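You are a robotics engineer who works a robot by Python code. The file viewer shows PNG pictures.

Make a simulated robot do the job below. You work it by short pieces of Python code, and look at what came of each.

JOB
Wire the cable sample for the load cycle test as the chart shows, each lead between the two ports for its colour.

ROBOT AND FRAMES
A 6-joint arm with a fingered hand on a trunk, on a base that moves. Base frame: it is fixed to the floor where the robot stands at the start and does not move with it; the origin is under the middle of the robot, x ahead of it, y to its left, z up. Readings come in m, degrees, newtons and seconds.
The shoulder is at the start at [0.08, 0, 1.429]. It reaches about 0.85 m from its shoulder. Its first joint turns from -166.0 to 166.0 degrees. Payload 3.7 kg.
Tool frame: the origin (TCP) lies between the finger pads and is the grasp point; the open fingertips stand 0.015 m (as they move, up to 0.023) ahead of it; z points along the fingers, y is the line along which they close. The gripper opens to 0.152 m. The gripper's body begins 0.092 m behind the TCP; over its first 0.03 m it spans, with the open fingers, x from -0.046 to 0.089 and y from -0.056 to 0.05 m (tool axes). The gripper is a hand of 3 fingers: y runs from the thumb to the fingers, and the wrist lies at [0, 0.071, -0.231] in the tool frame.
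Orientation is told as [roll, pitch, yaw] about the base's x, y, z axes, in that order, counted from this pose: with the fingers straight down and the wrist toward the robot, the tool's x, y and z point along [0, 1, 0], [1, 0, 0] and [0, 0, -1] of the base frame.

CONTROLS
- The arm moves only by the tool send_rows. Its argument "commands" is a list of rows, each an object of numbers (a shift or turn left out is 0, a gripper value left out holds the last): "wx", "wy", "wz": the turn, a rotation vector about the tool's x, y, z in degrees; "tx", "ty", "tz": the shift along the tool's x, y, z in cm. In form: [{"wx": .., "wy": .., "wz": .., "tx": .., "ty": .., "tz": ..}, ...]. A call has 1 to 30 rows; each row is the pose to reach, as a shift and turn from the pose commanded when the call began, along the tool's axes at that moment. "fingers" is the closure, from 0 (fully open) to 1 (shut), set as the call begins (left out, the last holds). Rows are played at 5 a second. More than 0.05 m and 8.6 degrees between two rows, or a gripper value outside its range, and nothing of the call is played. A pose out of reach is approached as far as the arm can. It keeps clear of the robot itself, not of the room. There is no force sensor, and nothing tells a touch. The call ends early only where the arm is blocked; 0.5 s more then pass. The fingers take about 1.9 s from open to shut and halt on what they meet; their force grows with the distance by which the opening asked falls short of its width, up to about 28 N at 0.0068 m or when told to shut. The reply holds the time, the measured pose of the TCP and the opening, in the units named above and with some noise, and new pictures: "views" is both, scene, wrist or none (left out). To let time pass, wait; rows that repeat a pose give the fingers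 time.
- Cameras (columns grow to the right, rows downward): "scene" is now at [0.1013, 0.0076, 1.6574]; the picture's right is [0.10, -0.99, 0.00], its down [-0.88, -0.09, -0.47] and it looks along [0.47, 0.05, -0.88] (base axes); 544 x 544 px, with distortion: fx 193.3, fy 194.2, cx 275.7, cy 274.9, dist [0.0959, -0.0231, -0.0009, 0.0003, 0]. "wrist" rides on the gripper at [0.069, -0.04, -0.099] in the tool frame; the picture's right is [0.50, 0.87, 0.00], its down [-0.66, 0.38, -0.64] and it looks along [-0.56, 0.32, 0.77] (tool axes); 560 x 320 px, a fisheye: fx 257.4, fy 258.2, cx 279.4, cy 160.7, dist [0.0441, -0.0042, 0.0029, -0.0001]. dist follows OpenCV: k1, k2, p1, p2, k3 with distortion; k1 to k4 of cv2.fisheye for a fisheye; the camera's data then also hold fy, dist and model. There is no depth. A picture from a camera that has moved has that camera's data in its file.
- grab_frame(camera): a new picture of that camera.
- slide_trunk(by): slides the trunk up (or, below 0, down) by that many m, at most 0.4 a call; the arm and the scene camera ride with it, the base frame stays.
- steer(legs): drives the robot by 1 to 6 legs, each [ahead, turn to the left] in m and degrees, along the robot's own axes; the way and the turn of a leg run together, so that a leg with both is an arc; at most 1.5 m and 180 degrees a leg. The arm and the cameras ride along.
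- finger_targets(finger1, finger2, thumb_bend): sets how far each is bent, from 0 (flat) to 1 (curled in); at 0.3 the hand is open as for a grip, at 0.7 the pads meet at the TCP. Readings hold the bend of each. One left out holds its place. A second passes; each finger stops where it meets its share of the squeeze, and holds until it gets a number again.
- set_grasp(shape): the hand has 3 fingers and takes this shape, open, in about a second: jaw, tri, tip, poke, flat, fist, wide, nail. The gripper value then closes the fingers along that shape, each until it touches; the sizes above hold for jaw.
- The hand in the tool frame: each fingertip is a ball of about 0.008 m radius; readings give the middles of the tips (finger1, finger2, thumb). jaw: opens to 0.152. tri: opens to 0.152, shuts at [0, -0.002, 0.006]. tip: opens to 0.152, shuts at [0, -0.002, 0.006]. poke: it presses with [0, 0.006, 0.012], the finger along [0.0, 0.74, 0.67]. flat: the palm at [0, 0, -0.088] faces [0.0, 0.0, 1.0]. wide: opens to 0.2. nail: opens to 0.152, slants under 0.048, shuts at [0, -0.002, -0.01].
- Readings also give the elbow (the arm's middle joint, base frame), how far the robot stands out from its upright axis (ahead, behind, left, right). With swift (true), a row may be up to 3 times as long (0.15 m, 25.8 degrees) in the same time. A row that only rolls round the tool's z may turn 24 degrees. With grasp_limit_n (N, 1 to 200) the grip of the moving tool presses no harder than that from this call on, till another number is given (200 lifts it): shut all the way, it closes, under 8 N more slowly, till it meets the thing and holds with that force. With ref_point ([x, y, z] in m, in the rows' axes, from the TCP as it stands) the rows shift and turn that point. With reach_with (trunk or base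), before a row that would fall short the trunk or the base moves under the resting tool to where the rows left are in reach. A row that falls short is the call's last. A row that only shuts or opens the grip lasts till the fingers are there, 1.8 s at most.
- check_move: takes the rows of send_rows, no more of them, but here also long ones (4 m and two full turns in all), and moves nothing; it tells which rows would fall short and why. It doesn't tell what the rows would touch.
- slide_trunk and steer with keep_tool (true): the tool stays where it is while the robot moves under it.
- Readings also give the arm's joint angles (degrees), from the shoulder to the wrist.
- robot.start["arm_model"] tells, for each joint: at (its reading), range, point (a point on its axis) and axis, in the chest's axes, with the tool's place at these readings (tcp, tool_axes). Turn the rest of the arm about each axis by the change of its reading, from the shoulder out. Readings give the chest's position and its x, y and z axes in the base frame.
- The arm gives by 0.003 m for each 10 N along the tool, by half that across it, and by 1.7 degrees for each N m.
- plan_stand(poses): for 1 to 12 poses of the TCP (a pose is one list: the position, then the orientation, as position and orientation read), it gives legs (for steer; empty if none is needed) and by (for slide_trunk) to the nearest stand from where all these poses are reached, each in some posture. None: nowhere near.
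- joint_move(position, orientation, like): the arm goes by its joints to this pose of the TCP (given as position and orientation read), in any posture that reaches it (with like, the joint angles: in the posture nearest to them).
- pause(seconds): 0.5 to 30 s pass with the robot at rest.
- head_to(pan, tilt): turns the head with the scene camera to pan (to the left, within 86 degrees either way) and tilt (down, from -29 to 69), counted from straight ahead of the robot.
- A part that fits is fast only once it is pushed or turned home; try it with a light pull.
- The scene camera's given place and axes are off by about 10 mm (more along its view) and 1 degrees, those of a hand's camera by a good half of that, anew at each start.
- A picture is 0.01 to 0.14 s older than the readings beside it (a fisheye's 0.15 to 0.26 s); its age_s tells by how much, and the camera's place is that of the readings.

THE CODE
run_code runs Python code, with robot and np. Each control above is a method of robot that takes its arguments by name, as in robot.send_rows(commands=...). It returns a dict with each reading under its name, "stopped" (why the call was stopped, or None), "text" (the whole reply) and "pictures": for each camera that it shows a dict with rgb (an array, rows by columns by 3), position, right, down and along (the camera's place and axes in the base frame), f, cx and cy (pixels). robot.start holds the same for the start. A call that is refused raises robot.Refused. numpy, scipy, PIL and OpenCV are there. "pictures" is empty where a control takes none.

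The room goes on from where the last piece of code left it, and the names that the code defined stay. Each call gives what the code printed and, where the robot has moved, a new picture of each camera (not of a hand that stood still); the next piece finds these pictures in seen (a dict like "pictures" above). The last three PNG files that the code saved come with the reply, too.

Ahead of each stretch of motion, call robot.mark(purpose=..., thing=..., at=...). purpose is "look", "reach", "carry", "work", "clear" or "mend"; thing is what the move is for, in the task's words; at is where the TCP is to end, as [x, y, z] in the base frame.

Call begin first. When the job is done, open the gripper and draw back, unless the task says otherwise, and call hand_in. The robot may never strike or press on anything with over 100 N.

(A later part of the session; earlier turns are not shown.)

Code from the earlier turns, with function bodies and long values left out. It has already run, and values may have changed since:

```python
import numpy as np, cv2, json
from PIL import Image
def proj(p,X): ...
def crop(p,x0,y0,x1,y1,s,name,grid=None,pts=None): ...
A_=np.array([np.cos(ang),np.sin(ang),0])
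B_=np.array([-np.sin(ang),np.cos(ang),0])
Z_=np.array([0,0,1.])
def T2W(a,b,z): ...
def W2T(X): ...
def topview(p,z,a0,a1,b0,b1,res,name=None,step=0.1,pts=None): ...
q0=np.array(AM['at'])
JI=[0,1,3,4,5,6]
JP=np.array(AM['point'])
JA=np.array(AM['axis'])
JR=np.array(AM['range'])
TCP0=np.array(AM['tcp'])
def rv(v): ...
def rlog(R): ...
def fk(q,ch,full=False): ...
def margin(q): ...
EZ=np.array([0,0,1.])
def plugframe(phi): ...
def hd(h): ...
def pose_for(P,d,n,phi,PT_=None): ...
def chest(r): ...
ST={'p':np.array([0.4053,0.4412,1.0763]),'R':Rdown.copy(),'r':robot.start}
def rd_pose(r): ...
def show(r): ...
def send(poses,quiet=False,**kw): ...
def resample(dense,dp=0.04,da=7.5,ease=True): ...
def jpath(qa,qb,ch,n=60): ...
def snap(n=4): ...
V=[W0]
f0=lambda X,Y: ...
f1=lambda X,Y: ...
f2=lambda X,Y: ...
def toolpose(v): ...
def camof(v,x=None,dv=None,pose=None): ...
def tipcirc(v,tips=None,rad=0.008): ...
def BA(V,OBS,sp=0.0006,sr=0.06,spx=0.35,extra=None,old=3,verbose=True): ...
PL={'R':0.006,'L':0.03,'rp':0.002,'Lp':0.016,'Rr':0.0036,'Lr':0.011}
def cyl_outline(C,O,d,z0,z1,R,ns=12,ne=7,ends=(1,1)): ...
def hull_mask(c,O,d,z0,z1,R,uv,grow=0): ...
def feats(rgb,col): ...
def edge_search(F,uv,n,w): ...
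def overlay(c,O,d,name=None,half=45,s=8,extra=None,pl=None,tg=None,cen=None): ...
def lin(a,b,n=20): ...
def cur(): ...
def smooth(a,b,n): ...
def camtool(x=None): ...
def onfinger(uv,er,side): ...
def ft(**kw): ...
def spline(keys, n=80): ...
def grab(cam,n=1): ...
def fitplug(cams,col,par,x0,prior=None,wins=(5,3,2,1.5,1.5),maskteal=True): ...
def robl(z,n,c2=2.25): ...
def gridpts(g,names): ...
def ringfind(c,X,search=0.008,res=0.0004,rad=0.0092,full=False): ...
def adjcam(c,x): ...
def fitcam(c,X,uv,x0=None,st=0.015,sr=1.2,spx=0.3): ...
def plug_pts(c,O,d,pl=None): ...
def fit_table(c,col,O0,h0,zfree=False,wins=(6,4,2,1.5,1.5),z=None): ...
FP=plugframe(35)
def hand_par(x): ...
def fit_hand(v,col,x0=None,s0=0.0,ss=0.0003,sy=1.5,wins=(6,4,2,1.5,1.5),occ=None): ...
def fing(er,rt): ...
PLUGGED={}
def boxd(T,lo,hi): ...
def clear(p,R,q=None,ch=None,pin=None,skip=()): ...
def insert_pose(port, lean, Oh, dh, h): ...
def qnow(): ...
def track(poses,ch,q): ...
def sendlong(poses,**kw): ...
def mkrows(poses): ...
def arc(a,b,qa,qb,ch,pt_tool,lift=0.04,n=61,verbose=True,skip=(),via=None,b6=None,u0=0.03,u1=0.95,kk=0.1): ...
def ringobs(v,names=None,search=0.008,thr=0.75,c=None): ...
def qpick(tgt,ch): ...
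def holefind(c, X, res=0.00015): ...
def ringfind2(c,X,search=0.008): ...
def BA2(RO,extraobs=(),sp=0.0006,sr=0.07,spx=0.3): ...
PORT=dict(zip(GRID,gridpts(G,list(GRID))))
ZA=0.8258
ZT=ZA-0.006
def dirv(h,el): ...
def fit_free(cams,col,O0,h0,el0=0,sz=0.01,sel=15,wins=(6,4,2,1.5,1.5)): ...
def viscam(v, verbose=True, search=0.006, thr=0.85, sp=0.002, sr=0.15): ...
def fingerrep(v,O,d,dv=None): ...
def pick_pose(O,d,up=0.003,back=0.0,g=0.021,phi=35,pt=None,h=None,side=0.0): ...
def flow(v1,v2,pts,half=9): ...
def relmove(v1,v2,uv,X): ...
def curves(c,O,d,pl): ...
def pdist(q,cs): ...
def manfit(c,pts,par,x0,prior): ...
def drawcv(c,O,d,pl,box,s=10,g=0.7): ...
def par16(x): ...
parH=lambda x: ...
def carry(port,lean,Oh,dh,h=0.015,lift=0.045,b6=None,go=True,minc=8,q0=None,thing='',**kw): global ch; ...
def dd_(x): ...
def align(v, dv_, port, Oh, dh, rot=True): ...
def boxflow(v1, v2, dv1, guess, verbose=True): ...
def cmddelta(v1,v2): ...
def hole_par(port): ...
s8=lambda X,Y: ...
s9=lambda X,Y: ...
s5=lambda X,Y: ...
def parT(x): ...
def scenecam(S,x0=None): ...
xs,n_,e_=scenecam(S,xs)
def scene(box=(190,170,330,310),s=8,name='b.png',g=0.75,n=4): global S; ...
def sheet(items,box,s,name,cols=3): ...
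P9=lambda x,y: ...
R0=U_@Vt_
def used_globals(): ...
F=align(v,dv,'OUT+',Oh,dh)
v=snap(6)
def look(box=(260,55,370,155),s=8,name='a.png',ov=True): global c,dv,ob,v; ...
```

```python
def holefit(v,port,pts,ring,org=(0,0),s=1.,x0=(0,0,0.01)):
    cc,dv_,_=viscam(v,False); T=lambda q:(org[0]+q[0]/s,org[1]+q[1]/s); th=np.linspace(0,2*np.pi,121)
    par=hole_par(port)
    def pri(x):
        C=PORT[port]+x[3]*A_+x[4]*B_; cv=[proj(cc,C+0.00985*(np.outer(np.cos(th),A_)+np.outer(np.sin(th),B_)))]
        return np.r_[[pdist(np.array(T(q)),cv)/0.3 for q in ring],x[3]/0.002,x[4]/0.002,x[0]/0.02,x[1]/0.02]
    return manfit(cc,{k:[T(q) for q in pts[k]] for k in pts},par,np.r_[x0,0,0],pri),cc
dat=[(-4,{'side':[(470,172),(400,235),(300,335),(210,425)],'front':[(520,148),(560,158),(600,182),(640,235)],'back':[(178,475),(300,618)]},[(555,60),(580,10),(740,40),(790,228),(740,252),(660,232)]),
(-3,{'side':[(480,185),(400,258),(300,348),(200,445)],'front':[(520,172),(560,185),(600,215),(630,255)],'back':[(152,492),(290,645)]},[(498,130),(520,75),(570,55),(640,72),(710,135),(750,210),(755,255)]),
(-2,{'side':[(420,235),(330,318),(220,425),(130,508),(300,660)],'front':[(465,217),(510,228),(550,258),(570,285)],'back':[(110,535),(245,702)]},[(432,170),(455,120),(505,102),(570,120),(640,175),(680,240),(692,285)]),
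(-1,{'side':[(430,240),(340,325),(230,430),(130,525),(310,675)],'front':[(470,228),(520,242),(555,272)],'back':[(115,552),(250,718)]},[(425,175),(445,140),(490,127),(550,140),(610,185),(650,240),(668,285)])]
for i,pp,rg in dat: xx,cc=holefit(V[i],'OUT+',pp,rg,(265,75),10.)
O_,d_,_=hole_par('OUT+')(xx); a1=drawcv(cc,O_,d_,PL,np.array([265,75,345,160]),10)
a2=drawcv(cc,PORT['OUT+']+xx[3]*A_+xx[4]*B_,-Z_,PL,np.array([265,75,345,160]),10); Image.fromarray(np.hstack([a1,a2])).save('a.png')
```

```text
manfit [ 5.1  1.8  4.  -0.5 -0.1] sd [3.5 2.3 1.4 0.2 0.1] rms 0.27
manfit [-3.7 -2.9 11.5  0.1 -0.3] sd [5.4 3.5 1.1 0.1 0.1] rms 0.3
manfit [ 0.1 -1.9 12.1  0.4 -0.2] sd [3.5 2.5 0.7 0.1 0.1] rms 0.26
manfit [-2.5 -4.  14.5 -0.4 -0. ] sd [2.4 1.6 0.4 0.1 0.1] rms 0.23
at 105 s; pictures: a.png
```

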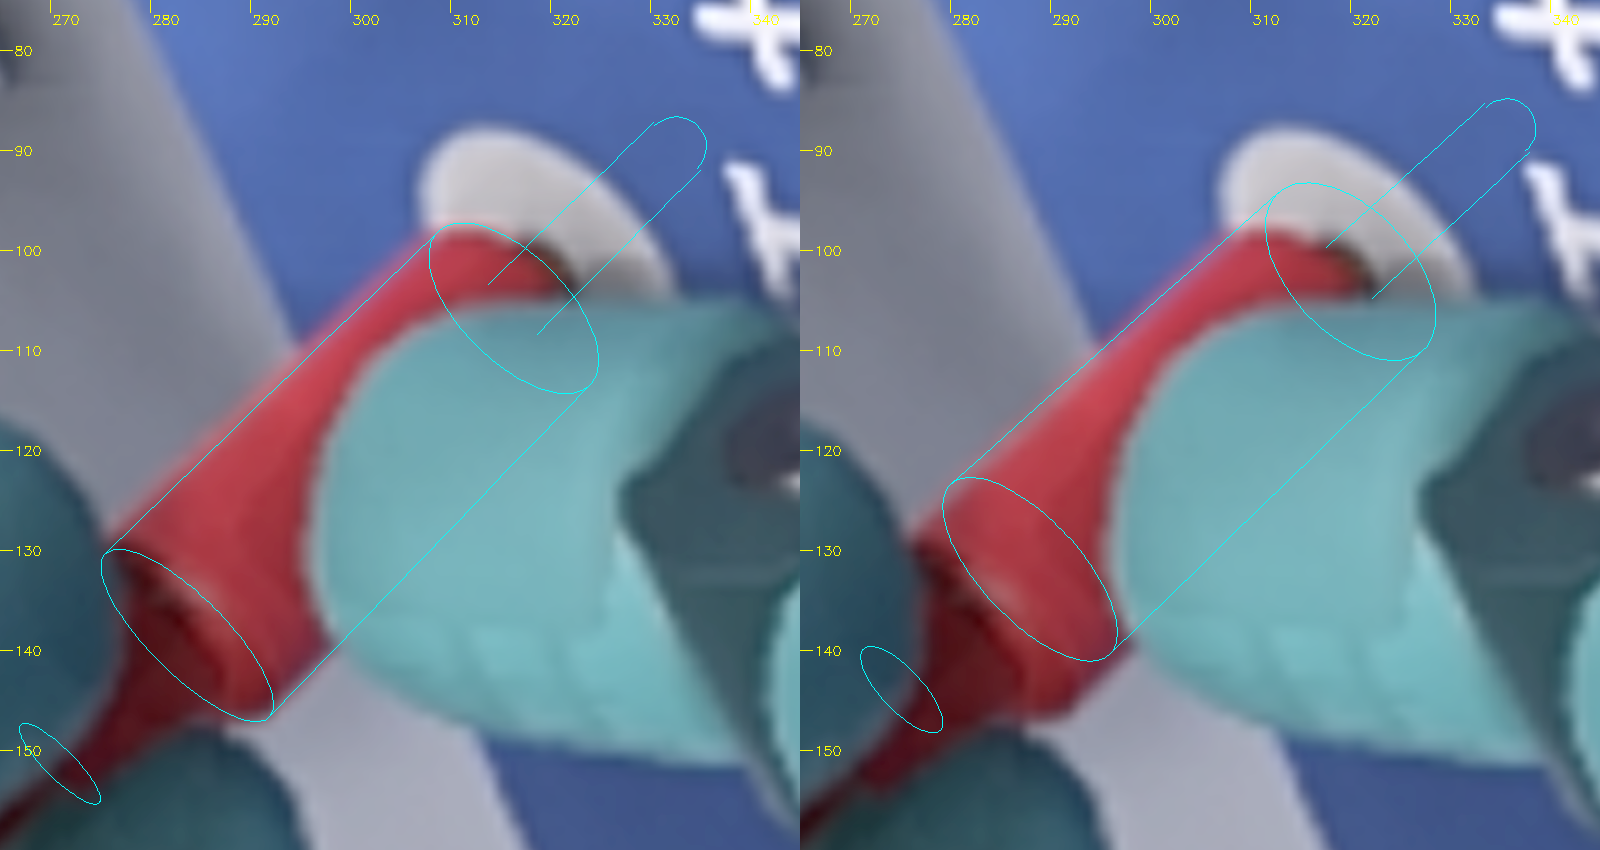

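```python
send([F(-0.0335),F(-0.036),F(-0.036)]); look((265,75,345,160),10,ov=False); print(ST['r']['fingertips'])
```

```text
t 105.8 stopped None tcp [0.7444 0.6288 0.9113] err mm [-0.   0.   4.3] rot [ 0.  -0.6  0.1] q [-30.5, 45.5, 0.0, 53.7, -70.4, -66.9, -69.8] w 0.0124 bend [0.64, 0.69, 0.69] chz 1.2439
no ports seen
[[0.0176, 0.0098, 0.0063], [-0.0084, 0.0053, 0.0068], [-0.0001, -0.011, 0.0056]]
at 106 s; pictures: scene, wrist, a.png
```

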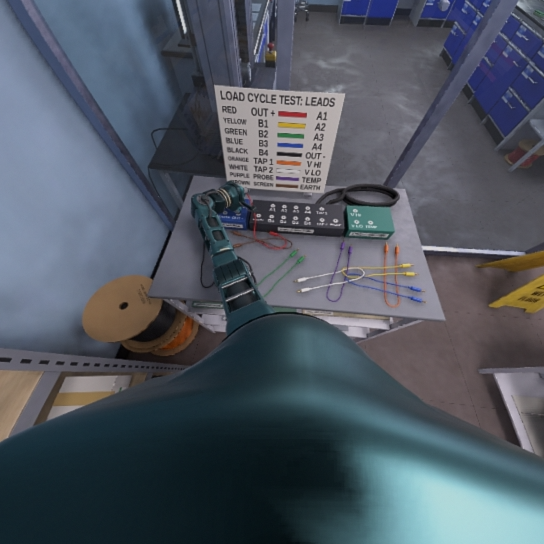

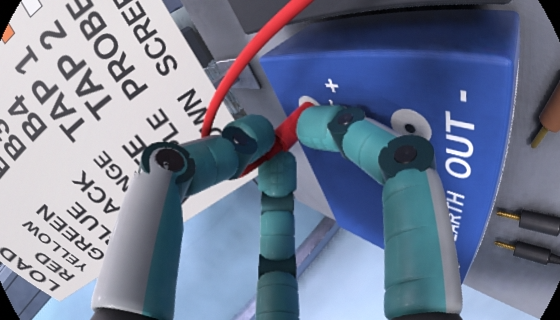

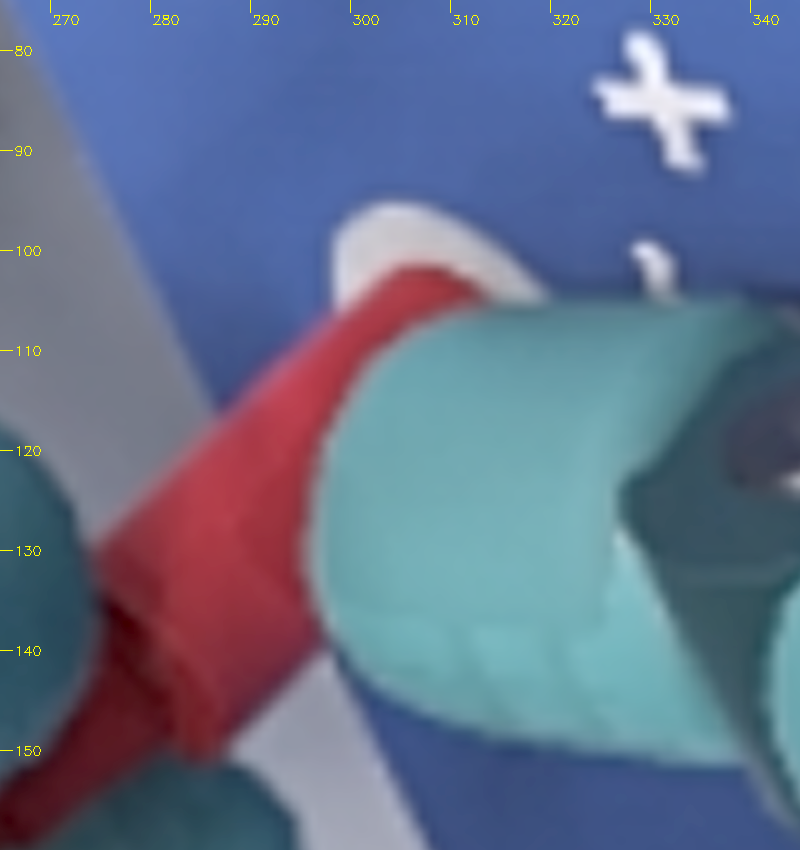

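```python
xx,cc=holefit(v,'OUT+',{'side':[(370,283),(300,352),(200,452),(110,542),(300,672),(240,735)],'front':[(400,267),(430,264),(470,282)],'back':[(95,575),(205,762)]},[(333,270),(345,228),(395,202),(450,217),(500,255),(545,295)],(265,75),10.,x0=(0,0,0.018))
O_,d_,_=hole_par('OUT+')(xx); a1=drawcv(cc,O_,d_,PL,np.array([255,80,335,165]),10); Image.fromarray(a1).save('a.png')
p,R=toolpose(v); t_=np.array(v['r']['fingertips']); print((W2T(p+t_@R.T-PORT['OUT+'])*1000).round(1).tolist())
scene((190,180,320,300),8,'b.png')
```

```text
no ports seen
manfit [ 3.1  0.2 17.5  2.7  0.1] sd [1.3 0.8 0.3 0.1 0.1] rms 0.26
[[-17.6, -2.4, 20.4], [-1.0, 9.4, 37.2], [0.0, -8.6, 40.3]]
at 106 s; pictures: a.png, b.png
```

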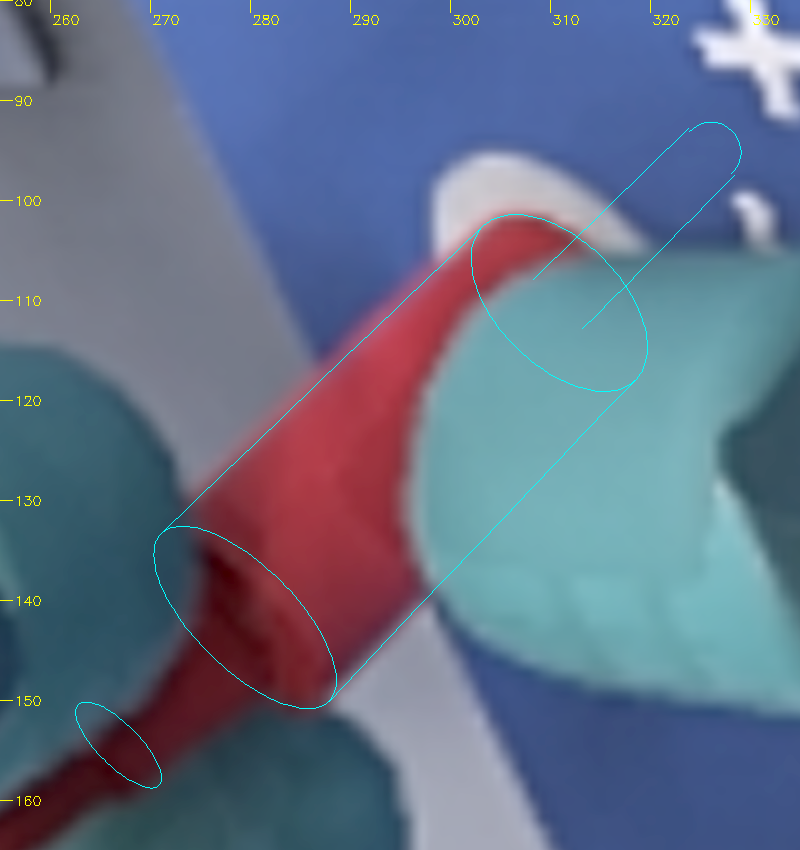

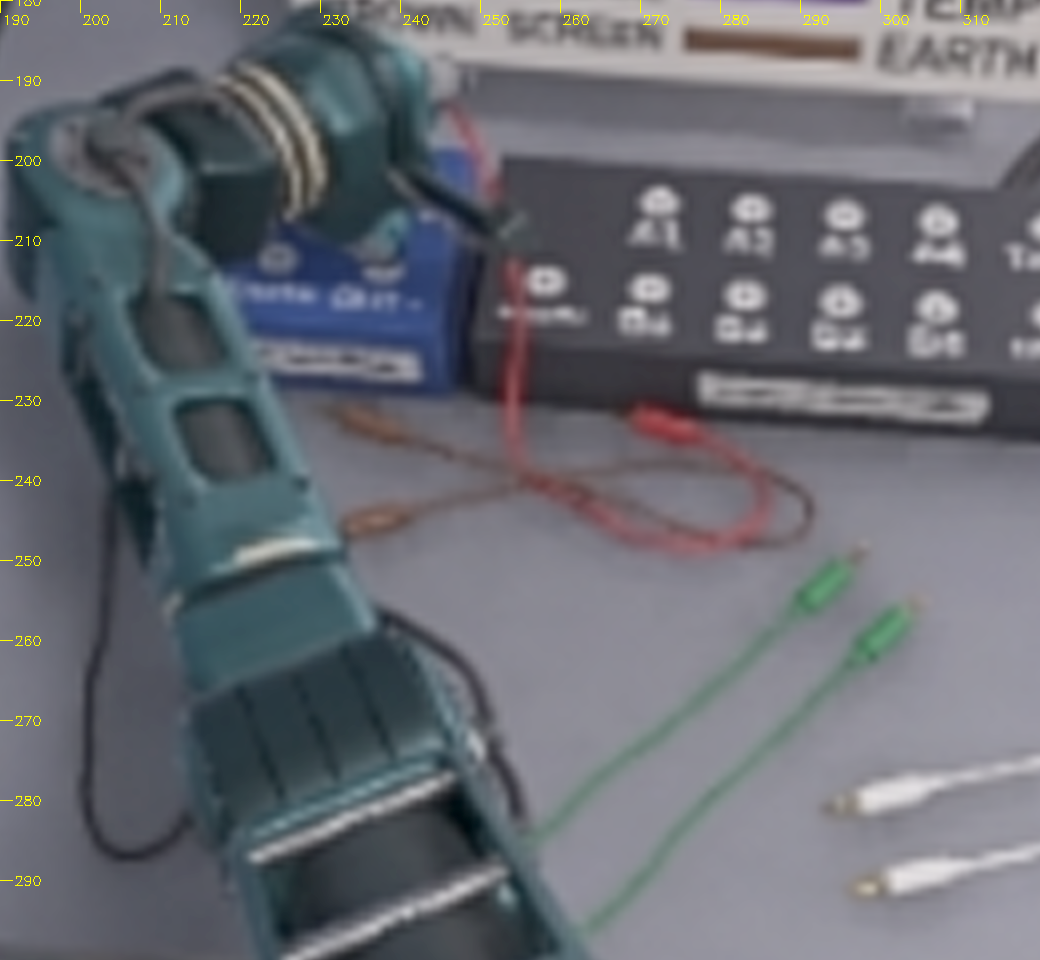

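```python
PLUGGED['OUT+']='red'
robot.mark(purpose='work',thing='light pull on the red plug in OUT+',at=F(-0.020)[0].tolist())
send([F(-0.031),F(-0.025),F(-0.021),F(-0.021)]); look((265,65,345,160),10,ov=False); print(ST['r']['fingertips'])
print(JP,JA,TCP0,R0,q0)
```

```text
t 107.1 stopped None tcp [0.7455 0.6277 0.9151] err mm [ 1.  -1.1 -6.9] rot [-0.4  0.2  0. ] q [-30.4, 45.8, 0.0, 55.4, -69.1, -67.7, -72.5] w 0.011 bend [0.64, 0.69, 0.7] chz 1.2439
ports ['OUT-'] dv [-2.   0.2 -0.7] [ 0.  0. -0.] res 0.021 actual-cmd [ 0.6 -0.6 -4.8]
[[0.0176, 0.0098, 0.0063], [-0.0087, 0.0049, 0.0052], [0.0008, -0.0086, 0.0061]]
[[ 0.08   -0.0002  0.0983]
 [ 0.08   -0.0002  0.0001]
 [ 0.144   0.0712 -0.0358]
 [ 0.3015  0.2469 -0.0868]
 [ 0.3573  0.3091 -0.1223]
 [ 0.4761  0.4416 -0.1231]
 [ 0.4311  0.4416 -0.1768]] [[ 0.      0.0002 -1.    ]
 [ 0.7445 -0.6676 -0.0001]
 [ 0.      0.      0.    ]
 [ 0.7445 -0.6676 -0.0001]
 [ 0.6676  0.7445 -0.0049]
 [ 0.6302 -0.5685 -0.5289]
 [-0.6428  0.0002 -0.7661]] [ 0.4054  0.4417 -0.3537] [[ 0.      1.     -0.    ]
 [ 1.      0.      0.0002]
 [ 0.0002  0.     -1.    ]] [ -48.12   69.46    0.     20.25   31.92 -115.17   55.34]
at 107 s; pictures: scene, wrist, a.png
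```

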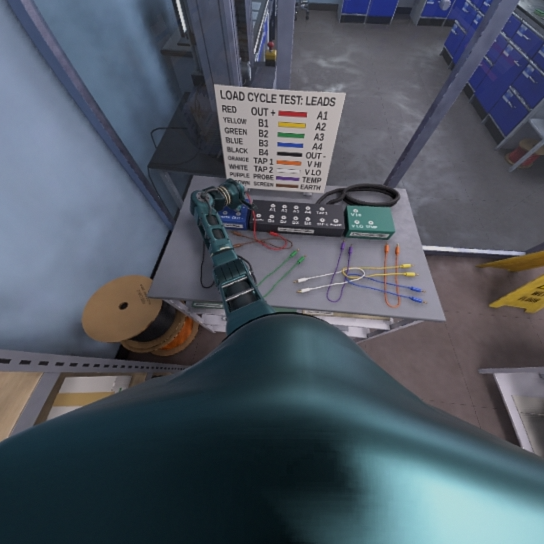

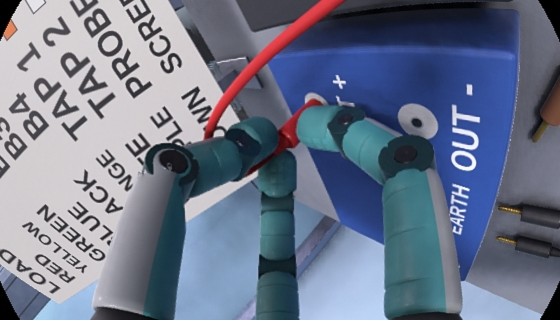

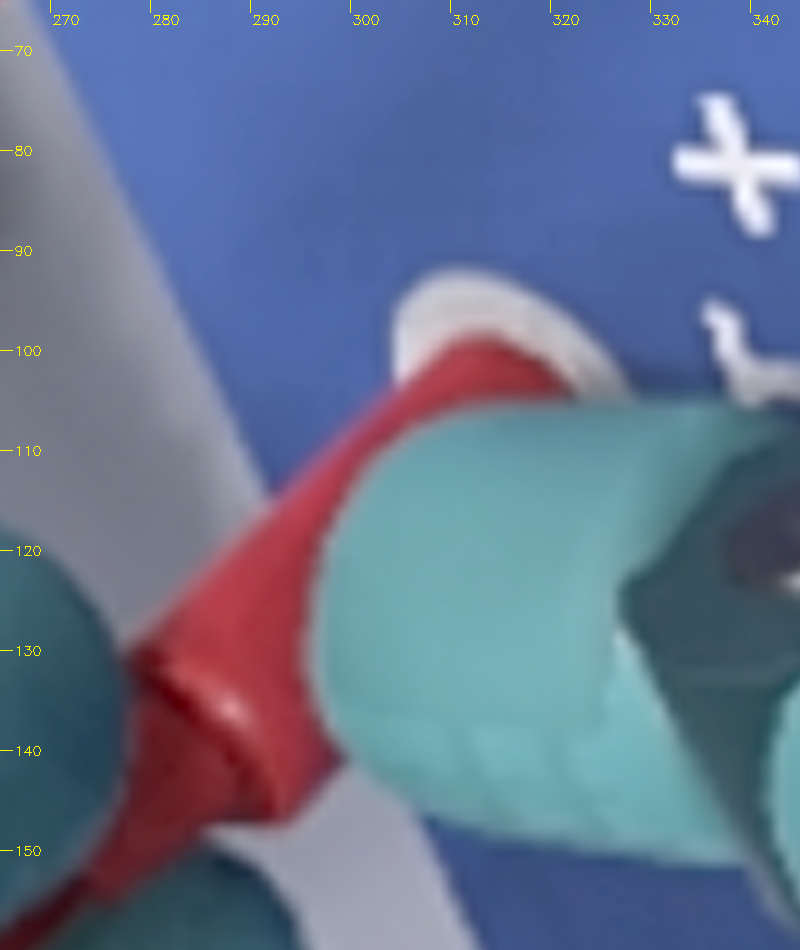

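```python
ch=chest(ST['r']); a_=F(-0.028); zt=a_[1][:,2]
k1=(a_[0]+0.012*Z_-0.015*zt,a_[1]); k2=(a_[0]+0.035*Z_-0.07*zt-0.03*A_,a_[1])
D=spline([a_,k1,k2]); Q=track(D,ch,qnow()); print(Q[-1].round(0),min(margin(q) for q in Q))
robot.mark(purpose='clear',thing='red lead plug in OUT+',at=k2[0].tolist())
send([a_,a_]+resample(D,dp=0.025)+[k2],fingers=0.82)
v=snap(4); V.append(v); S=grab('scene',6); Sc=adjcam(S,xs); topview(Sc,ZA,0.40,0.85,0.25,0.85,0.0006,'b.png',0.05); crop(v,0,0,560,320,2.2,'c.png');
```

```text
[-36.  38.   0.  91. -65. -83. -96.] 32.148651824854184
t 109.0 stopped None tcp [0.6621 0.6291 0.9975] err mm [-1.9 -0.5 -1. ] rot [-0.3 -0.2  0. ] q [-35.7, 37.2, 0.0, 90.4, -65.4, -82.5, -95.5] w 0.0283 bend [0.63, 0.63, 0.62] chz 1.2443
at 109 s; pictures: scene, wrist, b.png, c.png
```

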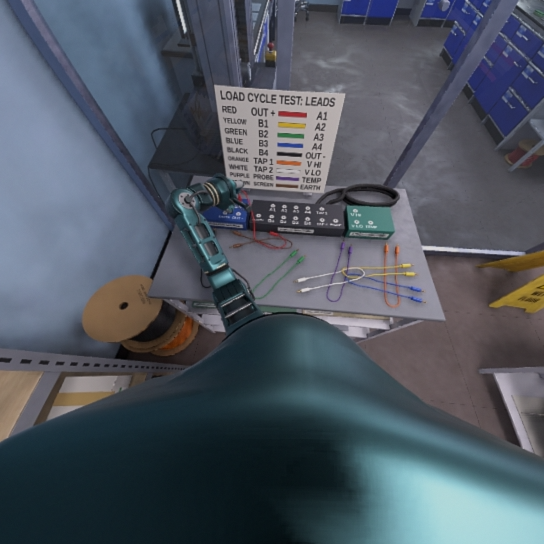

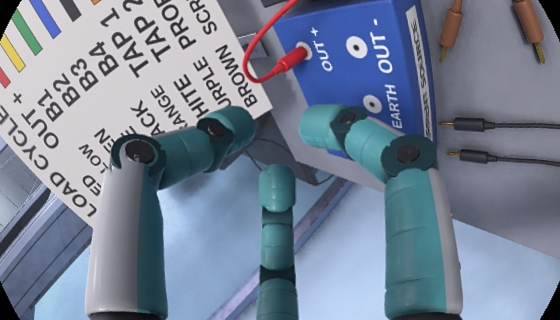

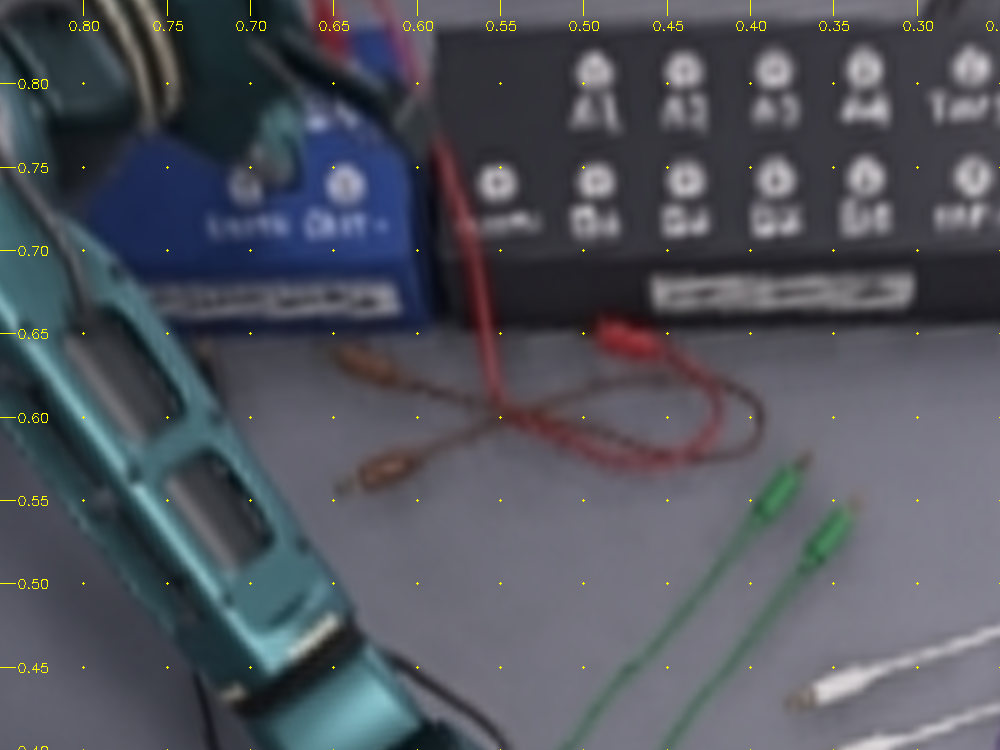

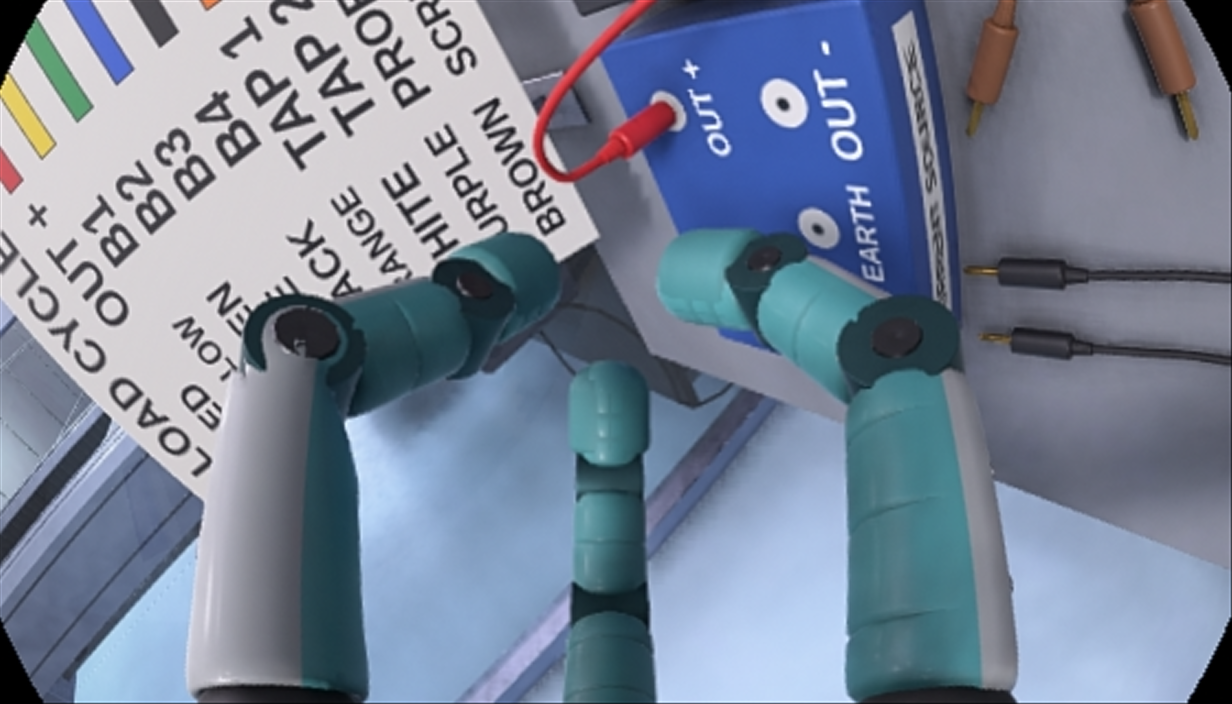

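```python
_ch0=(np.zeros(3),np.eye(3)); _p,_R,_pt,_ax=fk(np.zeros(7),_ch0,True)
KIN=dict(sh=_pt[1].copy(),el=_pt[2].copy(),wr=_pt[4].copy(),ax=_ax.copy(),Rz=_R.copy(),wt=_R.T@(_pt[4]-_p))
print({k:np.round(x,4).tolist() for k,x in KIN.items()})
def _ang(a,u,w):
    u=u-a*(a@u); w=w-a*(a@w); return np.arctan2(a@np.cross(u,w),u@w)
def ika(p,R,ch):
    K=KIN; ax=K['ax']; Rc=ch[1].T@R; W=ch[1].T@(p-ch[0])+Rc@K['wt']; w=W-K['sh']
    j1=np.arctan2(w[1],w[0])*np.sign(ax[0][2]); R1=rv(ax[0]*j1); w1=R1.T@w
    u=K['el']-K['sh']; f=K['wr']-K['el']; a=ax[2]; u=u-a*(a@u); f=f-a*(a@f); lu,lf=np.linalg.norm(u),np.linalg.norm(f); cs=(w1@w1-lu*lu-lf*lf)/(2*lu*lf)
    if abs(cs)>1: return []
    out=[]; base=_ang(a,u,f); cand=[sg*np.arccos(cs)-base for sg in(1,-1)]; j4=max(cand)
    j2=_ang(ax[1],u+rv(a*j4)@f,w1); R3=R1@rv(ax[1]*j2)@rv(a*j4); M=R3.T@Rc@K['Rz'].T; t7=M@ax[5]
    c6=np.clip(t7@ax[3],-1,1); b6=_ang(ax[4],ax[3],ax[5])
    for sg in(-1,1):
        j6=sg*np.arccos(c6)-b6; j6=(j6+np.pi)%(2*np.pi)-np.pi; j5=_ang(ax[3],rv(ax[4]*j6)@ax[5],t7); N=(rv(ax[3]*j5)@rv(ax[4]*j6)).T@M
        j7=_ang(ax[5],ax[4],N@ax[4]); out.append(np.degrees([j1,j2,0,j4,j5,j6,j7]))
    return out
ch=chest(ST['r']); print(qnow(),[q.round(1) for q in ika(*cur(),ch)])
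EUS={1:np.array([np.sqrt(3)/2,0.5,0]),2:np.array([-np.sqrt(3)/2,0.5,0]),3:np.array([0,-1.,0])}
def frame(k,phi):
    f=np.radians(phi); n=np.cos(f)*EUS[k]-np.sin(f)*EZ; d=np.sin(f)*EUS[k]+np.cos(f)*EZ; return np.array([np.cross(n,d),n,d]).T
def ptv(k,r=0.0101): return -(r+0.0023)/2*EUS[k]+0.0102*EZ
def gpose(P,d,n,k,phi):
    d=d/np.linalg.norm(d); n=n-d*(n@d); n=n/np.linalg.norm(n); R=np.array([np.cross(n,d),n,d]).T@frame(k,phi).T; return P-R@ptv(k),R
def chz(a,b,z,hdg=0.): 
    x=hd(hdg); return (T2W(a,b,z),np.array([x,np.cross(Z_,x),Z_]).T)
def bestq(pose,ch):
    s=ika(*pose,ch)
    if not s: return None,-99
    q=max(s,key=margin); return q,margin(q)
print(np.abs(frame(1,35)-FP).max())
# which leans are reachable, per pair, from the present stand
for k in (1,3):
  for phi in (35,45):
    for z in (1.12,1.245):
        print('pair',k,'phi',phi,'chest z',z)
        for port in ('EARTH','SCREEN','A1','B3','A4','TAP1','VHI','TEMP'):
            row=''
            for L in range(60,301,15):
                m=min(bestq(gpose(PORT[port]+h*Z_,-Z_,hd(L),k,phi),chz(0.011,0.419,z))[1] for h in(0.032,0.07)); q,_=bestq(gpose(PORT[port]+0.04*Z_,-Z_,hd(L),k,phi),chz(0.011,0.419,z))
                row+=('%5d'%q[6] if m>3 else '    .')
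            print('%7s'%port,row)
print(' '*7,''.join('%5d'%L for L in range(60,301,15)))
```

```text
{'sh': [0.08, -0.0002, 0.0001], 'el': [0.115, -0.0001, -0.3411], 'wr': [0.08, -0.0, -0.6028], 'ax': [[0.0, 0.0002, -1.0], [-0.0001, -1.0, -0.0002], [-0.0001, -1.0, -0.0002], [0.0, 0.0002, -1.0], [-0.0001, -1.0, -0.0002], [0.0001, 0.0002, -1.0]], 'Rz': [[0.0003, 0.766, 0.6429], [1.0, -0.0003, -0.0], [0.0002, 0.6429, -0.766]], 'wt': [-0.0, 0.0707, -0.2306]}
[-35.7  37.2   0.   90.4 -65.4 -82.5 -95.5] [array([-35.7,  37.9,   0. ,  89.5, -65.3, -82.6, -95.2]), array([-35.7,  37.9,   0. ,  89.5, 114.7,  82.6,  84.8])]
2.220446049250313e-16
pair 1 phi 35 chest z 1.12
  EARTH     .    .    .    .    .    .    .  -75  -93 -108 -121 -135 -149 -165    .  154    .
 SCREEN     .    .    .    .    .    .  -83  -98 -111 -123 -134 -146 -159    .    .  147    .
     A1     .    .    .    .    .    .  -76  -94 -109 -123 -137 -152    .    .    .    .    .
     B3     .    .    .    .    .  -85  -99 -111 -123 -134 -146 -159    .    .  152    .    .
     A4     .    .    .    .    .  -70  -91 -106 -120 -134 -149 -166    .    .    .    .    .
   TAP1     .    .    .    .    .  -75  -94 -110 -124 -139 -155    .  163    .    .    .    .
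    VHI     .    .    .    .    .  -74  -98 -115 -132 -151    .    .    .    .    .    .    .
   TEMP     .    .    .    .  -72  -94 -110 -125 -141 -158    .    .    .    .    .    .    .
pair 1 phi 35 chest z 1.245
  EARTH     .    .    .    .    .    .    .  -54  -77  -93 -110 -129 -150    .  163    .    .
 SCREEN     .    .    .    .    .    .  -65  -81  -95 -110 -127 -147 -167    .  153    .    .
     A1     .    .    .    .    .    .    .  -78  -95 -112 -132 -155    .  155    .    .    .
     B3     .    .    .    .    .  -66  -82  -96 -110 -127 -146 -166    .  156  131    .    .
     A4     .    .    .    .    .    .  -75  -92 -109 -129 -151    .  158    .    .    .    .
   TAP1     .    .    .    .    .    .  -78  -96 -114 -136 -160    .    .    .    .    .    .
    VHI     .    .    .    .    .    .  -81 -102 -125 -154  -11    .    .    .    .    .    .
   TEMP     .    .    .    .    .  -77  -96 -115 -138 -164  -13    .    .    .    .    .    .
pair 1 phi 45 chest z 1.12
  EARTH     .    .    .    .    .    .    .  -71  -88 -102 -116 -130 -146 -164    .  149    .
 SCREEN     .    .    .    .    .    .  -78  -92 -104 -116 -129 -143 -158    .    .    .    .
     A1     .    .    .    .    .    .  -72  -88 -103 -117 -133 -150    .    .    .    .    .
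     B3     .    .    .    .    .  -79  -93 -105 -117 -129 -142 -157    .    .  147    .    .
     A4     .    .    .    .    .  -68  -86 -100 -115 -130 -147 -166    .    .    .    .    .
   TAP1     .    .    .    .    .  -72  -89 -104 -119 -135 -154    .  160    .    .    .    .
    VHI     .    .    .    .    .  -74  -93 -110 -128 -150    .    .    .    .    .    .    .
   TEMP     .    .    .    .  -70  -88 -104 -120 -137 -157    .    .    .    .    .    .    .
pair 1 phi 45 chest z 1.245
  EARTH     .    .    .    .    .    .    .  -49  -69  -84 -101 -124 -151    1  156    .    .
 SCREEN     .    .    .    .    .    .  -57  -73  -86 -101 -121 -146    9    .  147    .    .
     A1     .    .    .    .    .    .  -49  -70  -86 -104 -128 -157   -4  146    .    .    .
     B3     .    .    .    .    .  -59  -74  -87 -101 -121 -145 -169    .  150    .    .    .
     A4     .    .    .    .    .    .  -67  -83 -101 -124 -152   -1  150    .    .    .    .
   TAP1     .    .    .    .    .  -48  -70  -87 -107 -133 -163  -13    .    .    .    .    .
    VHI     .    .    .    .    .    .  -73  -94 -121 -158  -22    .    .    .    .    .    .
   TEMP     .    .    .    .    .  -69  -87 -108 -136   10  157    .    .    .    .    .    .
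pair 3 phi 35 chest z 1.12
  EARTH     .    .    .    .    .    .    .    .    .    .    .    .    .    .    .    .    .
 SCREEN     .    .    .    .    .    .    .    .    .    .    .    .    .    .    .    .    .
     A1     .    .    .    .    .    .    .    .    .    .    .    .    .    .    .    .    .
     B3     .    .    .    .    .    .    .    .    .    .    .    .    .    .    .    .    .
     A4     .    .    .    .    .    .    .    .    .    .    .    .    .    .    .    .    .
   TAP1     .    .    .    .    .    .    .    .    .    .    .    .    .    .    .    .    .
    VHI     .    .    .    .    .    .    .    .    .    .    .    .    .    .    .    .    .
   TEMP     .    .    .    .    .    .    .    .    .    .    .    .    .    .    .    .    .
pair 3 phi 35 chest z 1.245
  EARTH     .    .    .    .    .    .    .   44    .    .    .    .  -41    .    .    .    .
 SCREEN     .    .    .    .   79    .    .    .    .    .    .    .    .  -72    .    .    .
     A1     .    .    .    .    .    .    .   24    .  -10  -27    .    .    .    .    .    .
     B3     .    .    .   81    .    .    .    .    .    .    .    .    .  -86    .    .    .
     A4     .    .    .    .    .    .   26    9   -8  -25    .    .    .    .    .    .    .
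   TAP1     .    .    .    .    .    .    .    3    .    .    .    .    .    .    .    .    .
    VHI     .    .    .    .    .    .    .    .    .    .    .    .    .    .    .    .    .
   TEMP     .    .    .    .    .    .    .    .    .    .    .    .    .    .    .    .    .
pair 3 phi 45 chest z 1.12
  EARTH     .    .    .    .    .    .    .    .    .    .    .    .    .    .    .    .    .
 SCREEN     .    .    .    .    .    .    .    .    .    .    .    .    .    .  -88    .    .
     A1     .    .    .    .    .   58    .    .    .    .    .    .  -62    .    .    .    .
     B3     .    .    .    .    .    .    .    .    .    .    .    .    .    .    .    .    .
     A4     .    .    .    .   61    .    .    .    .    .    .  -60    .    .    .    .    .
   TAP1     .    .    .    .    .    .    .    .    .    .  -48    .    .    .    .    .    .
    VHI     .    .    .    .    .    .    8   -9    .    .    .    .    .    .    .    .    .
   TEMP     .    .    .    .   36    .    .    .  -33    .    .    .    .    .    .    .    .
pair 3 phi 45 chest z 1.245
  EARTH     .    .    .    .    .    .   63   45    .    .    .    .  -42  -60    .    .    .
 SCREEN     .    .    .    .   82   65    .    .    .    .    .    .    .  -73    .    .    .
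     A1     .    .    .    .    .    .   42   24    7  -10  -28  -46    .    .    .    .    .
     B3     .    .    .   82    .    .    .    .    .    .    .    .  -72  -89    .    .    .
     A4     .    .    .    .    .   45   27    9   -8  -25  -43    .    .    .    .    .    .
   TAP1     .    .    .    .    .   39   21    3  -14  -31    .    .    .    .    .    .    .
    VHI     .    .    .    .    .    .    .    .    .    .    .    .    .    .    .    .    .
   TEMP     .    .    .    .   37   19    1  -16  -34    .    .    .    .    .    .    .    .
           60   75   90  105  120  135  150  165  180  195  210  225  240  255  270  285  300
at 109 s; pictures: none, as the robot has not moved
```

```python
GP=0.0385
def pickp(O,h,k,phi,up=0.0065,g=None,side=0.):
    d=hd(h); P=O-(GP if g is None else g)*d+side*np.cross(Z_,d); P=P.copy(); P[2]=ZT+up; return gpose(P,d,Z_,k,phi)
def insp(port,L,k,phi,h): return gpose(PORT[port]+(GP+0.018+h)*Z_,-Z_,hd(L),k,phi)
def follow(poses,ch,q):
    Q=[]
    for ps in poses:
        s=ika(*ps,ch)
        if not s: return None
        s=[x+360*np.round((q-x)/360) for x in s]; q=min(s,key=lambda x:np.abs(x-q).max()); Q.append(q)
    return np.array(Q)
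def marg(Q): return min((Q[:,JI]-JR[JI,0]).min(),(JR[JI,1]-Q[:,JI]).min())
def geo(a,b,k,lift=0.04,n=13):
    pt=ptv(k); Pa=a[0]+a[1]@pt; Pb=b[0]+b[1]@pt; top=max(Pa[2],Pb[2])+lift; w=rlog(b[1]@a[1].T); out=[]
    C1=np.r_[Pa[:2]+0.1*(Pb[:2]-Pa[:2]),top]; C2=np.r_[Pb[:2]+0.1*(Pa[:2]-Pb[:2]),top]
    for s in np.linspace(0,1,n):
        u=np.clip((s-0.05)/0.9,0,1); R=rv(u*w)@a[1]; P=(1-s)**3*Pa+3*s*(1-s)**2*C1+3*s*s*(1-s)*C2+s**3*Pb; out.append((P-R@pt,R))
    return out
def search(O,h,port,stands,ks=(1,3),phis=(35,45),Ls=range(90,286,15),top=6,mm=2):
    res=[]
    for st in stands:
        c_=chz(*st)
        for k in ks:
            for phi in phis:
                a=pickp(O,h,k,phi); qs=[q for q in ika(*a,c_) if margin(q)>mm]
                if not qs: continue
                for L in Ls:
                    hm=insp(port,L,k,phi,-0.026)
                    if bestq(hm,c_)[1]<mm: continue
                    b=insp(port,L,k,phi,0.012)
                    for q in qs:
                        Q=follow(geo(a,b,k)+[hm],c_,q)
                        if Q is None: continue
                        m=marg(Q); dq=np.abs(np.diff(Q,axis=0)); 
                        if m>mm and dq.max()<45: res.append((round(float(np.degrees(np.linalg.norm(rlog(b[1]@a[1].T))))),st,k,phi,L,round(float(m)),int(dq.sum(0).max()),Q[0].round().astype(int).tolist(),Q[-1].round().astype(int).tolist()))
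    res.sort(key=lambda r:(r[0],-r[5])); return res
def tipO(a,b,h): return T2W(a,b,ZA)-0.018*hd(h)
JOBS=[('brown',tipO(0.556,0.648,110),110,'EARTH'),('brown',tipO(0.64,0.65,72),72,'SCREEN'),('red',tipO(0.58,0.5,60),60,'A1'),('red',tipO(0.58,0.5,10),10,'A1'),('black',tipO(0.635,0.73,0),0,'OUT-'),('black',tipO(0.635,0.77,0),0,'B4'),('green',tipO(0.58,0.365,-40),-40,'B2'),('green',tipO(0.555,0.334,-40),-40,'A3'),('white',tipO(0.428,0.378,105),105,'TAP2'),('white',tipO(0.39,0.366,105),105,'VLO'),('purple',tipO(0.642,0.177,-8),-8,'PROBE'),('purple',tipO(0.625,0.148,-8),-8,'TEMP'),('orange',tipO(0.645,0.004,-8),-8,'TAP1'),('orange',tipO(0.641,-0.039,-8),-8,'VHI'),('yellow',tipO(0.54,-0.075,-85),-85,'B1'),('yellow',tipO(0.5,-0.08,-85),-85,'A2'),('blue',tipO(0.435,-0.087,-98),-98,'B3'),('blue',tipO(0.39,-0.085,-98),-98,'A4')]
import time; t0=time.time()
for col,O,h,port in JOBS:
    rr=search(O,h,port,[(0.011,0.419,z) for z in (1.12,1.245,1.35)]); print(col,h,port,len(rr))
    for k in (1,3):
        for r_ in [x for x in rr if x[2]==k][:2]: print('    ',r_)
print(time.time()-t0)
```

```text
brown 110 EARTH 0
brown 72 SCREEN 2
     (100, (0.011, 0.419, 1.245), 3, 35, 120, 6, 91, [6, 31, 0, 54, 96, -78, 84], [-19, 70, 0, 22, 5, -93, 80])
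     (100, (0.011, 0.419, 1.245), 3, 45, 120, 6, 88, [3, 30, 0, 64, 84, -76, 95], [-23, 66, 0, 27, -5, -93, 83])
red 60 A1 2
     (129, (0.011, 0.419, 1.35), 3, 45, 165, 7, 88, [24, 17, 0, 62, 86, -83, 80], [-11, 54, 0, 30, -2, -80, 26])
     (139, (0.011, 0.419, 1.35), 3, 45, 180, 4, 86, [24, 17, 0, 62, 86, -83, 80], [-7, 50, 0, 39, -1, -84, 7])
red 10 A1 4
     (135, (0.011, 0.419, 1.245), 1, 35, 255, 11, 126, [4, -1, 0, 120, 40, -95, 41], [8, 56, 0, 39, 51, -54, 154])
     (135, (0.011, 0.419, 1.245), 1, 45, 255, 3, 113, [3, 6, 0, 118, 39, -106, 51], [11, 57, 0, 32, 68, -52, 143])
black 0 OUT- 16
     (112, (0.011, 0.419, 1.12), 1, 35, 285, 9, 74, [-39, 28, 0, 107, 9, -91, 85], [-3, 68, 0, 40, 56, -77, 152])
     (112, (0.011, 0.419, 1.12), 1, 45, 285, 7, 72, [-36, 35, 0, 102, 16, -99, 90], [0, 70, 0, 30, 67, -74, 147])
     (129, (0.011, 0.419, 1.245), 3, 45, 255, 7, 79, [-49, 20, 0, 81, -75, -51, -108], [-9, 61, 0, 40, 5, -98, -65])
     (129, (0.011, 0.419, 1.245), 3, 35, 255, 6, 89, [-51, 18, 0, 76, -94, -51, -90], [-12, 69, 0, 24, -4, -96, -63])
black 0 B4 12
     (120, (0.011, 0.419, 1.12), 1, 35, 270, 7, 87, [-43, 32, 0, 100, 6, -87, 88], [25, 75, 0, 26, 61, -83, 139])
     (129, (0.011, 0.419, 1.245), 1, 45, 255, 23, 78, [-40, 29, 0, 82, 14, -74, 87], [27, 54, 0, 37, 70, -68, 139])
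     (139, (0.011, 0.419, 1.245), 3, 45, 240, 3, 88, [-52, 26, 0, 71, -78, -54, -103], [19, 60, 0, 41, 5, -100, -78])
     (149, (0.011, 0.419, 1.35), 3, 45, 225, 15, 111, [-52, 33, 0, 35, -101, -53, -66], [18, 50, 0, 39, 4, -87, -63])
green -40 B2 11
     (100, (0.011, 0.419, 1.245), 1, 35, 270, 10, 89, [-10, -1, 0, 119, 1, -73, 93], [16, 56, 0, 41, 60, -73, 140])
     (107, (0.011, 0.419, 1.35), 1, 45, 255, 25, 90, [-5, 0, 0, 101, 11, -63, 90], [18, 48, 0, 27, 78, -54, 124])
     (114, (0.011, 0.419, 1.35), 3, 45, 240, 10, 91, [-23, 2, 0, 82, -87, -63, -86], [9, 52, 0, 34, 5, -85, -70])
     (114, (0.011, 0.419, 1.35), 3, 35, 240, 9, 96, [-27, 3, 0, 72, -101, -69, -72], [6, 59, 0, 24, -5, -85, -65])
green -40 A3 4
     (114, (0.011, 0.419, 1.245), 1, 45, 240, 6, 85, [1, 1, 0, 124, 14, -87, 89], [19, 48, 0, 49, 58, -49, 158])
     (142, (0.011, 0.419, 1.35), 3, 45, 195, 9, 88, [-19, -4, 0, 89, -87, -59, -87], [7, 52, 0, 35, 2, -83, -22])
     (152, (0.011, 0.419, 1.35), 3, 45, 180, 6, 98, [-19, -4, 0, 89, -87, -59, -87], [3, 49, 0, 41, 0, -85, -3])
white 105 TAP2 0
white 105 VLO 0
purple -8 PROBE 15
     (133, (0.011, 0.419, 1.245), 1, 35, 240, 9, 137, [41, 21, 0, 89, 46, -100, 23], [34, 56, 0, 41, 56, -63, 147])
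     (133, (0.011, 0.419, 1.245), 1, 45, 240, 2, 127, [38, 27, 0, 85, 42, -108, 31], [37, 58, 0, 28, 71, -61, 136])
     (134, (0.011, 0.419, 1.245), 3, 45, 105, 8, 82, [36, 9, 0, 97, 55, -35, 128], [7, 62, 0, 37, -5, -97, 67])
     (144, (0.011, 0.419, 1.35), 3, 45, 120, 19, 97, [36, 10, 0, 73, 93, -28, 83], [9, 54, 0, 31, -4, -82, 51])
purple -8 TEMP 8
     (153, (0.011, 0.419, 1.245), 1, 45, 210, 2, 148, [43, 28, 0, 83, 43, -110, 27], [43, 54, 0, 38, 60, -42, 155])
     (164, (0.011, 0.419, 1.35), 1, 35, 150, 5, 106, [45, 23, 0, 64, 45, -87, 3], [22, 48, 0, 35, -61, -48, -71])
     (154, (0.011, 0.419, 1.245), 3, 45, 135, 7, 111, [41, 9, 0, 96, 61, -39, 123], [25, 61, 0, 39, -2, -95, 19])
     (164, (0.011, 0.419, 1.245), 3, 45, 150, 4, 126, [41, 9, 0, 96, 61, -39, 123], [29, 59, 0, 44, 0, -97, 1])
orange -8 TAP1 3
     (154, (0.011, 0.419, 1.245), 3, 45, 135, 10, 83, [53, 32, 0, 61, 80, -46, 99], [5, 62, 0, 36, -3, -94, 40])
     (164, (0.011, 0.419, 1.245), 3, 45, 150, 6, 90, [53, 32, 0, 61, 80, -46, 99], [8, 56, 0, 48, -2, -100, 22])
orange -8 VHI 2
     (164, (0.011, 0.419, 1.12), 3, 45, 150, 7, 115, [56, 41, 0, 71, 66, -54, 122], [21, 78, 0, 27, -1, -100, 9])
     (175, (0.011, 0.419, 1.12), 3, 45, 165, 5, 131, [56, 41, 0, 71, 66, -54, 122], [24, 78, 0, 27, 1, -100, -9])
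yellow -85 B1 6
     (90, (0.011, 0.419, 1.245), 1, 35, 270, 12, 74, [36, 29, 0, 77, 2, -60, 91], [11, 52, 0, 49, 57, -71, 147])
     (90, (0.011, 0.419, 1.245), 1, 45, 270, 12, 74, [39, 34, 0, 74, 10, -69, 92], [14, 54, 0, 37, 70, -69, 139])
yellow -85 A2 6
     (92, (0.011, 0.419, 1.245), 1, 35, 255, 15, 82, [40, 24, 0, 85, 5, -64, 88], [13, 61, 0, 29, 57, -55, 145])
     (92, (0.011, 0.419, 1.12), 1, 35, 255, 2, 82, [40, 32, 0, 100, 5, -87, 90], [13, 65, 0, 49, 47, -69, 165])
     (107, (0.011, 0.419, 1.35), 3, 45, 210, 8, 103, [31, 35, 0, 32, -101, -56, -64], [4, 58, 0, 22, 3, -76, -35])
     (114, (0.011, 0.419, 1.35), 3, 45, 195, 4, 106, [31, 35, 0, 32, -101, -56, -64], [1, 50, 0, 39, 1, -84, -16])
blue -98 B3 7
     (90, (0.011, 0.419, 1.35), 1, 35, 255, 23, 79, [41, 21, 0, 67, -6, -43, 103], [20, 50, 0, 31, 65, -56, 130])
     (90, (0.011, 0.419, 1.245), 1, 35, 255, 10, 74, [41, 21, 0, 89, -5, -65, 101], [20, 47, 0, 59, 53, -69, 155])
     (96, (0.011, 0.419, 1.35), 3, 45, 225, 2, 99, [32, 35, 0, 30, -96, -66, -65], [13, 46, 0, 48, 4, -91, -58])
blue -98 A4 4
     (92, (0.011, 0.419, 1.245), 1, 45, 240, 9, 81, [48, 20, 0, 97, 7, -78, 97], [23, 55, 0, 36, 65, -50, 147])
     (92, (0.011, 0.419, 1.245), 1, 35, 240, 7, 81, [45, 16, 0, 98, -1, -68, 96], [21, 55, 0, 42, 49, -53, 157])
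     (108, (0.011, 0.419, 1.35), 3, 45, 195, 3, 94, [35, 23, 0, 53, -92, -63, -76], [12, 57, 0, 25, 2, -77, -27])
4.672511577606201
at 109 s; pictures: none, as the robot has not moved
```

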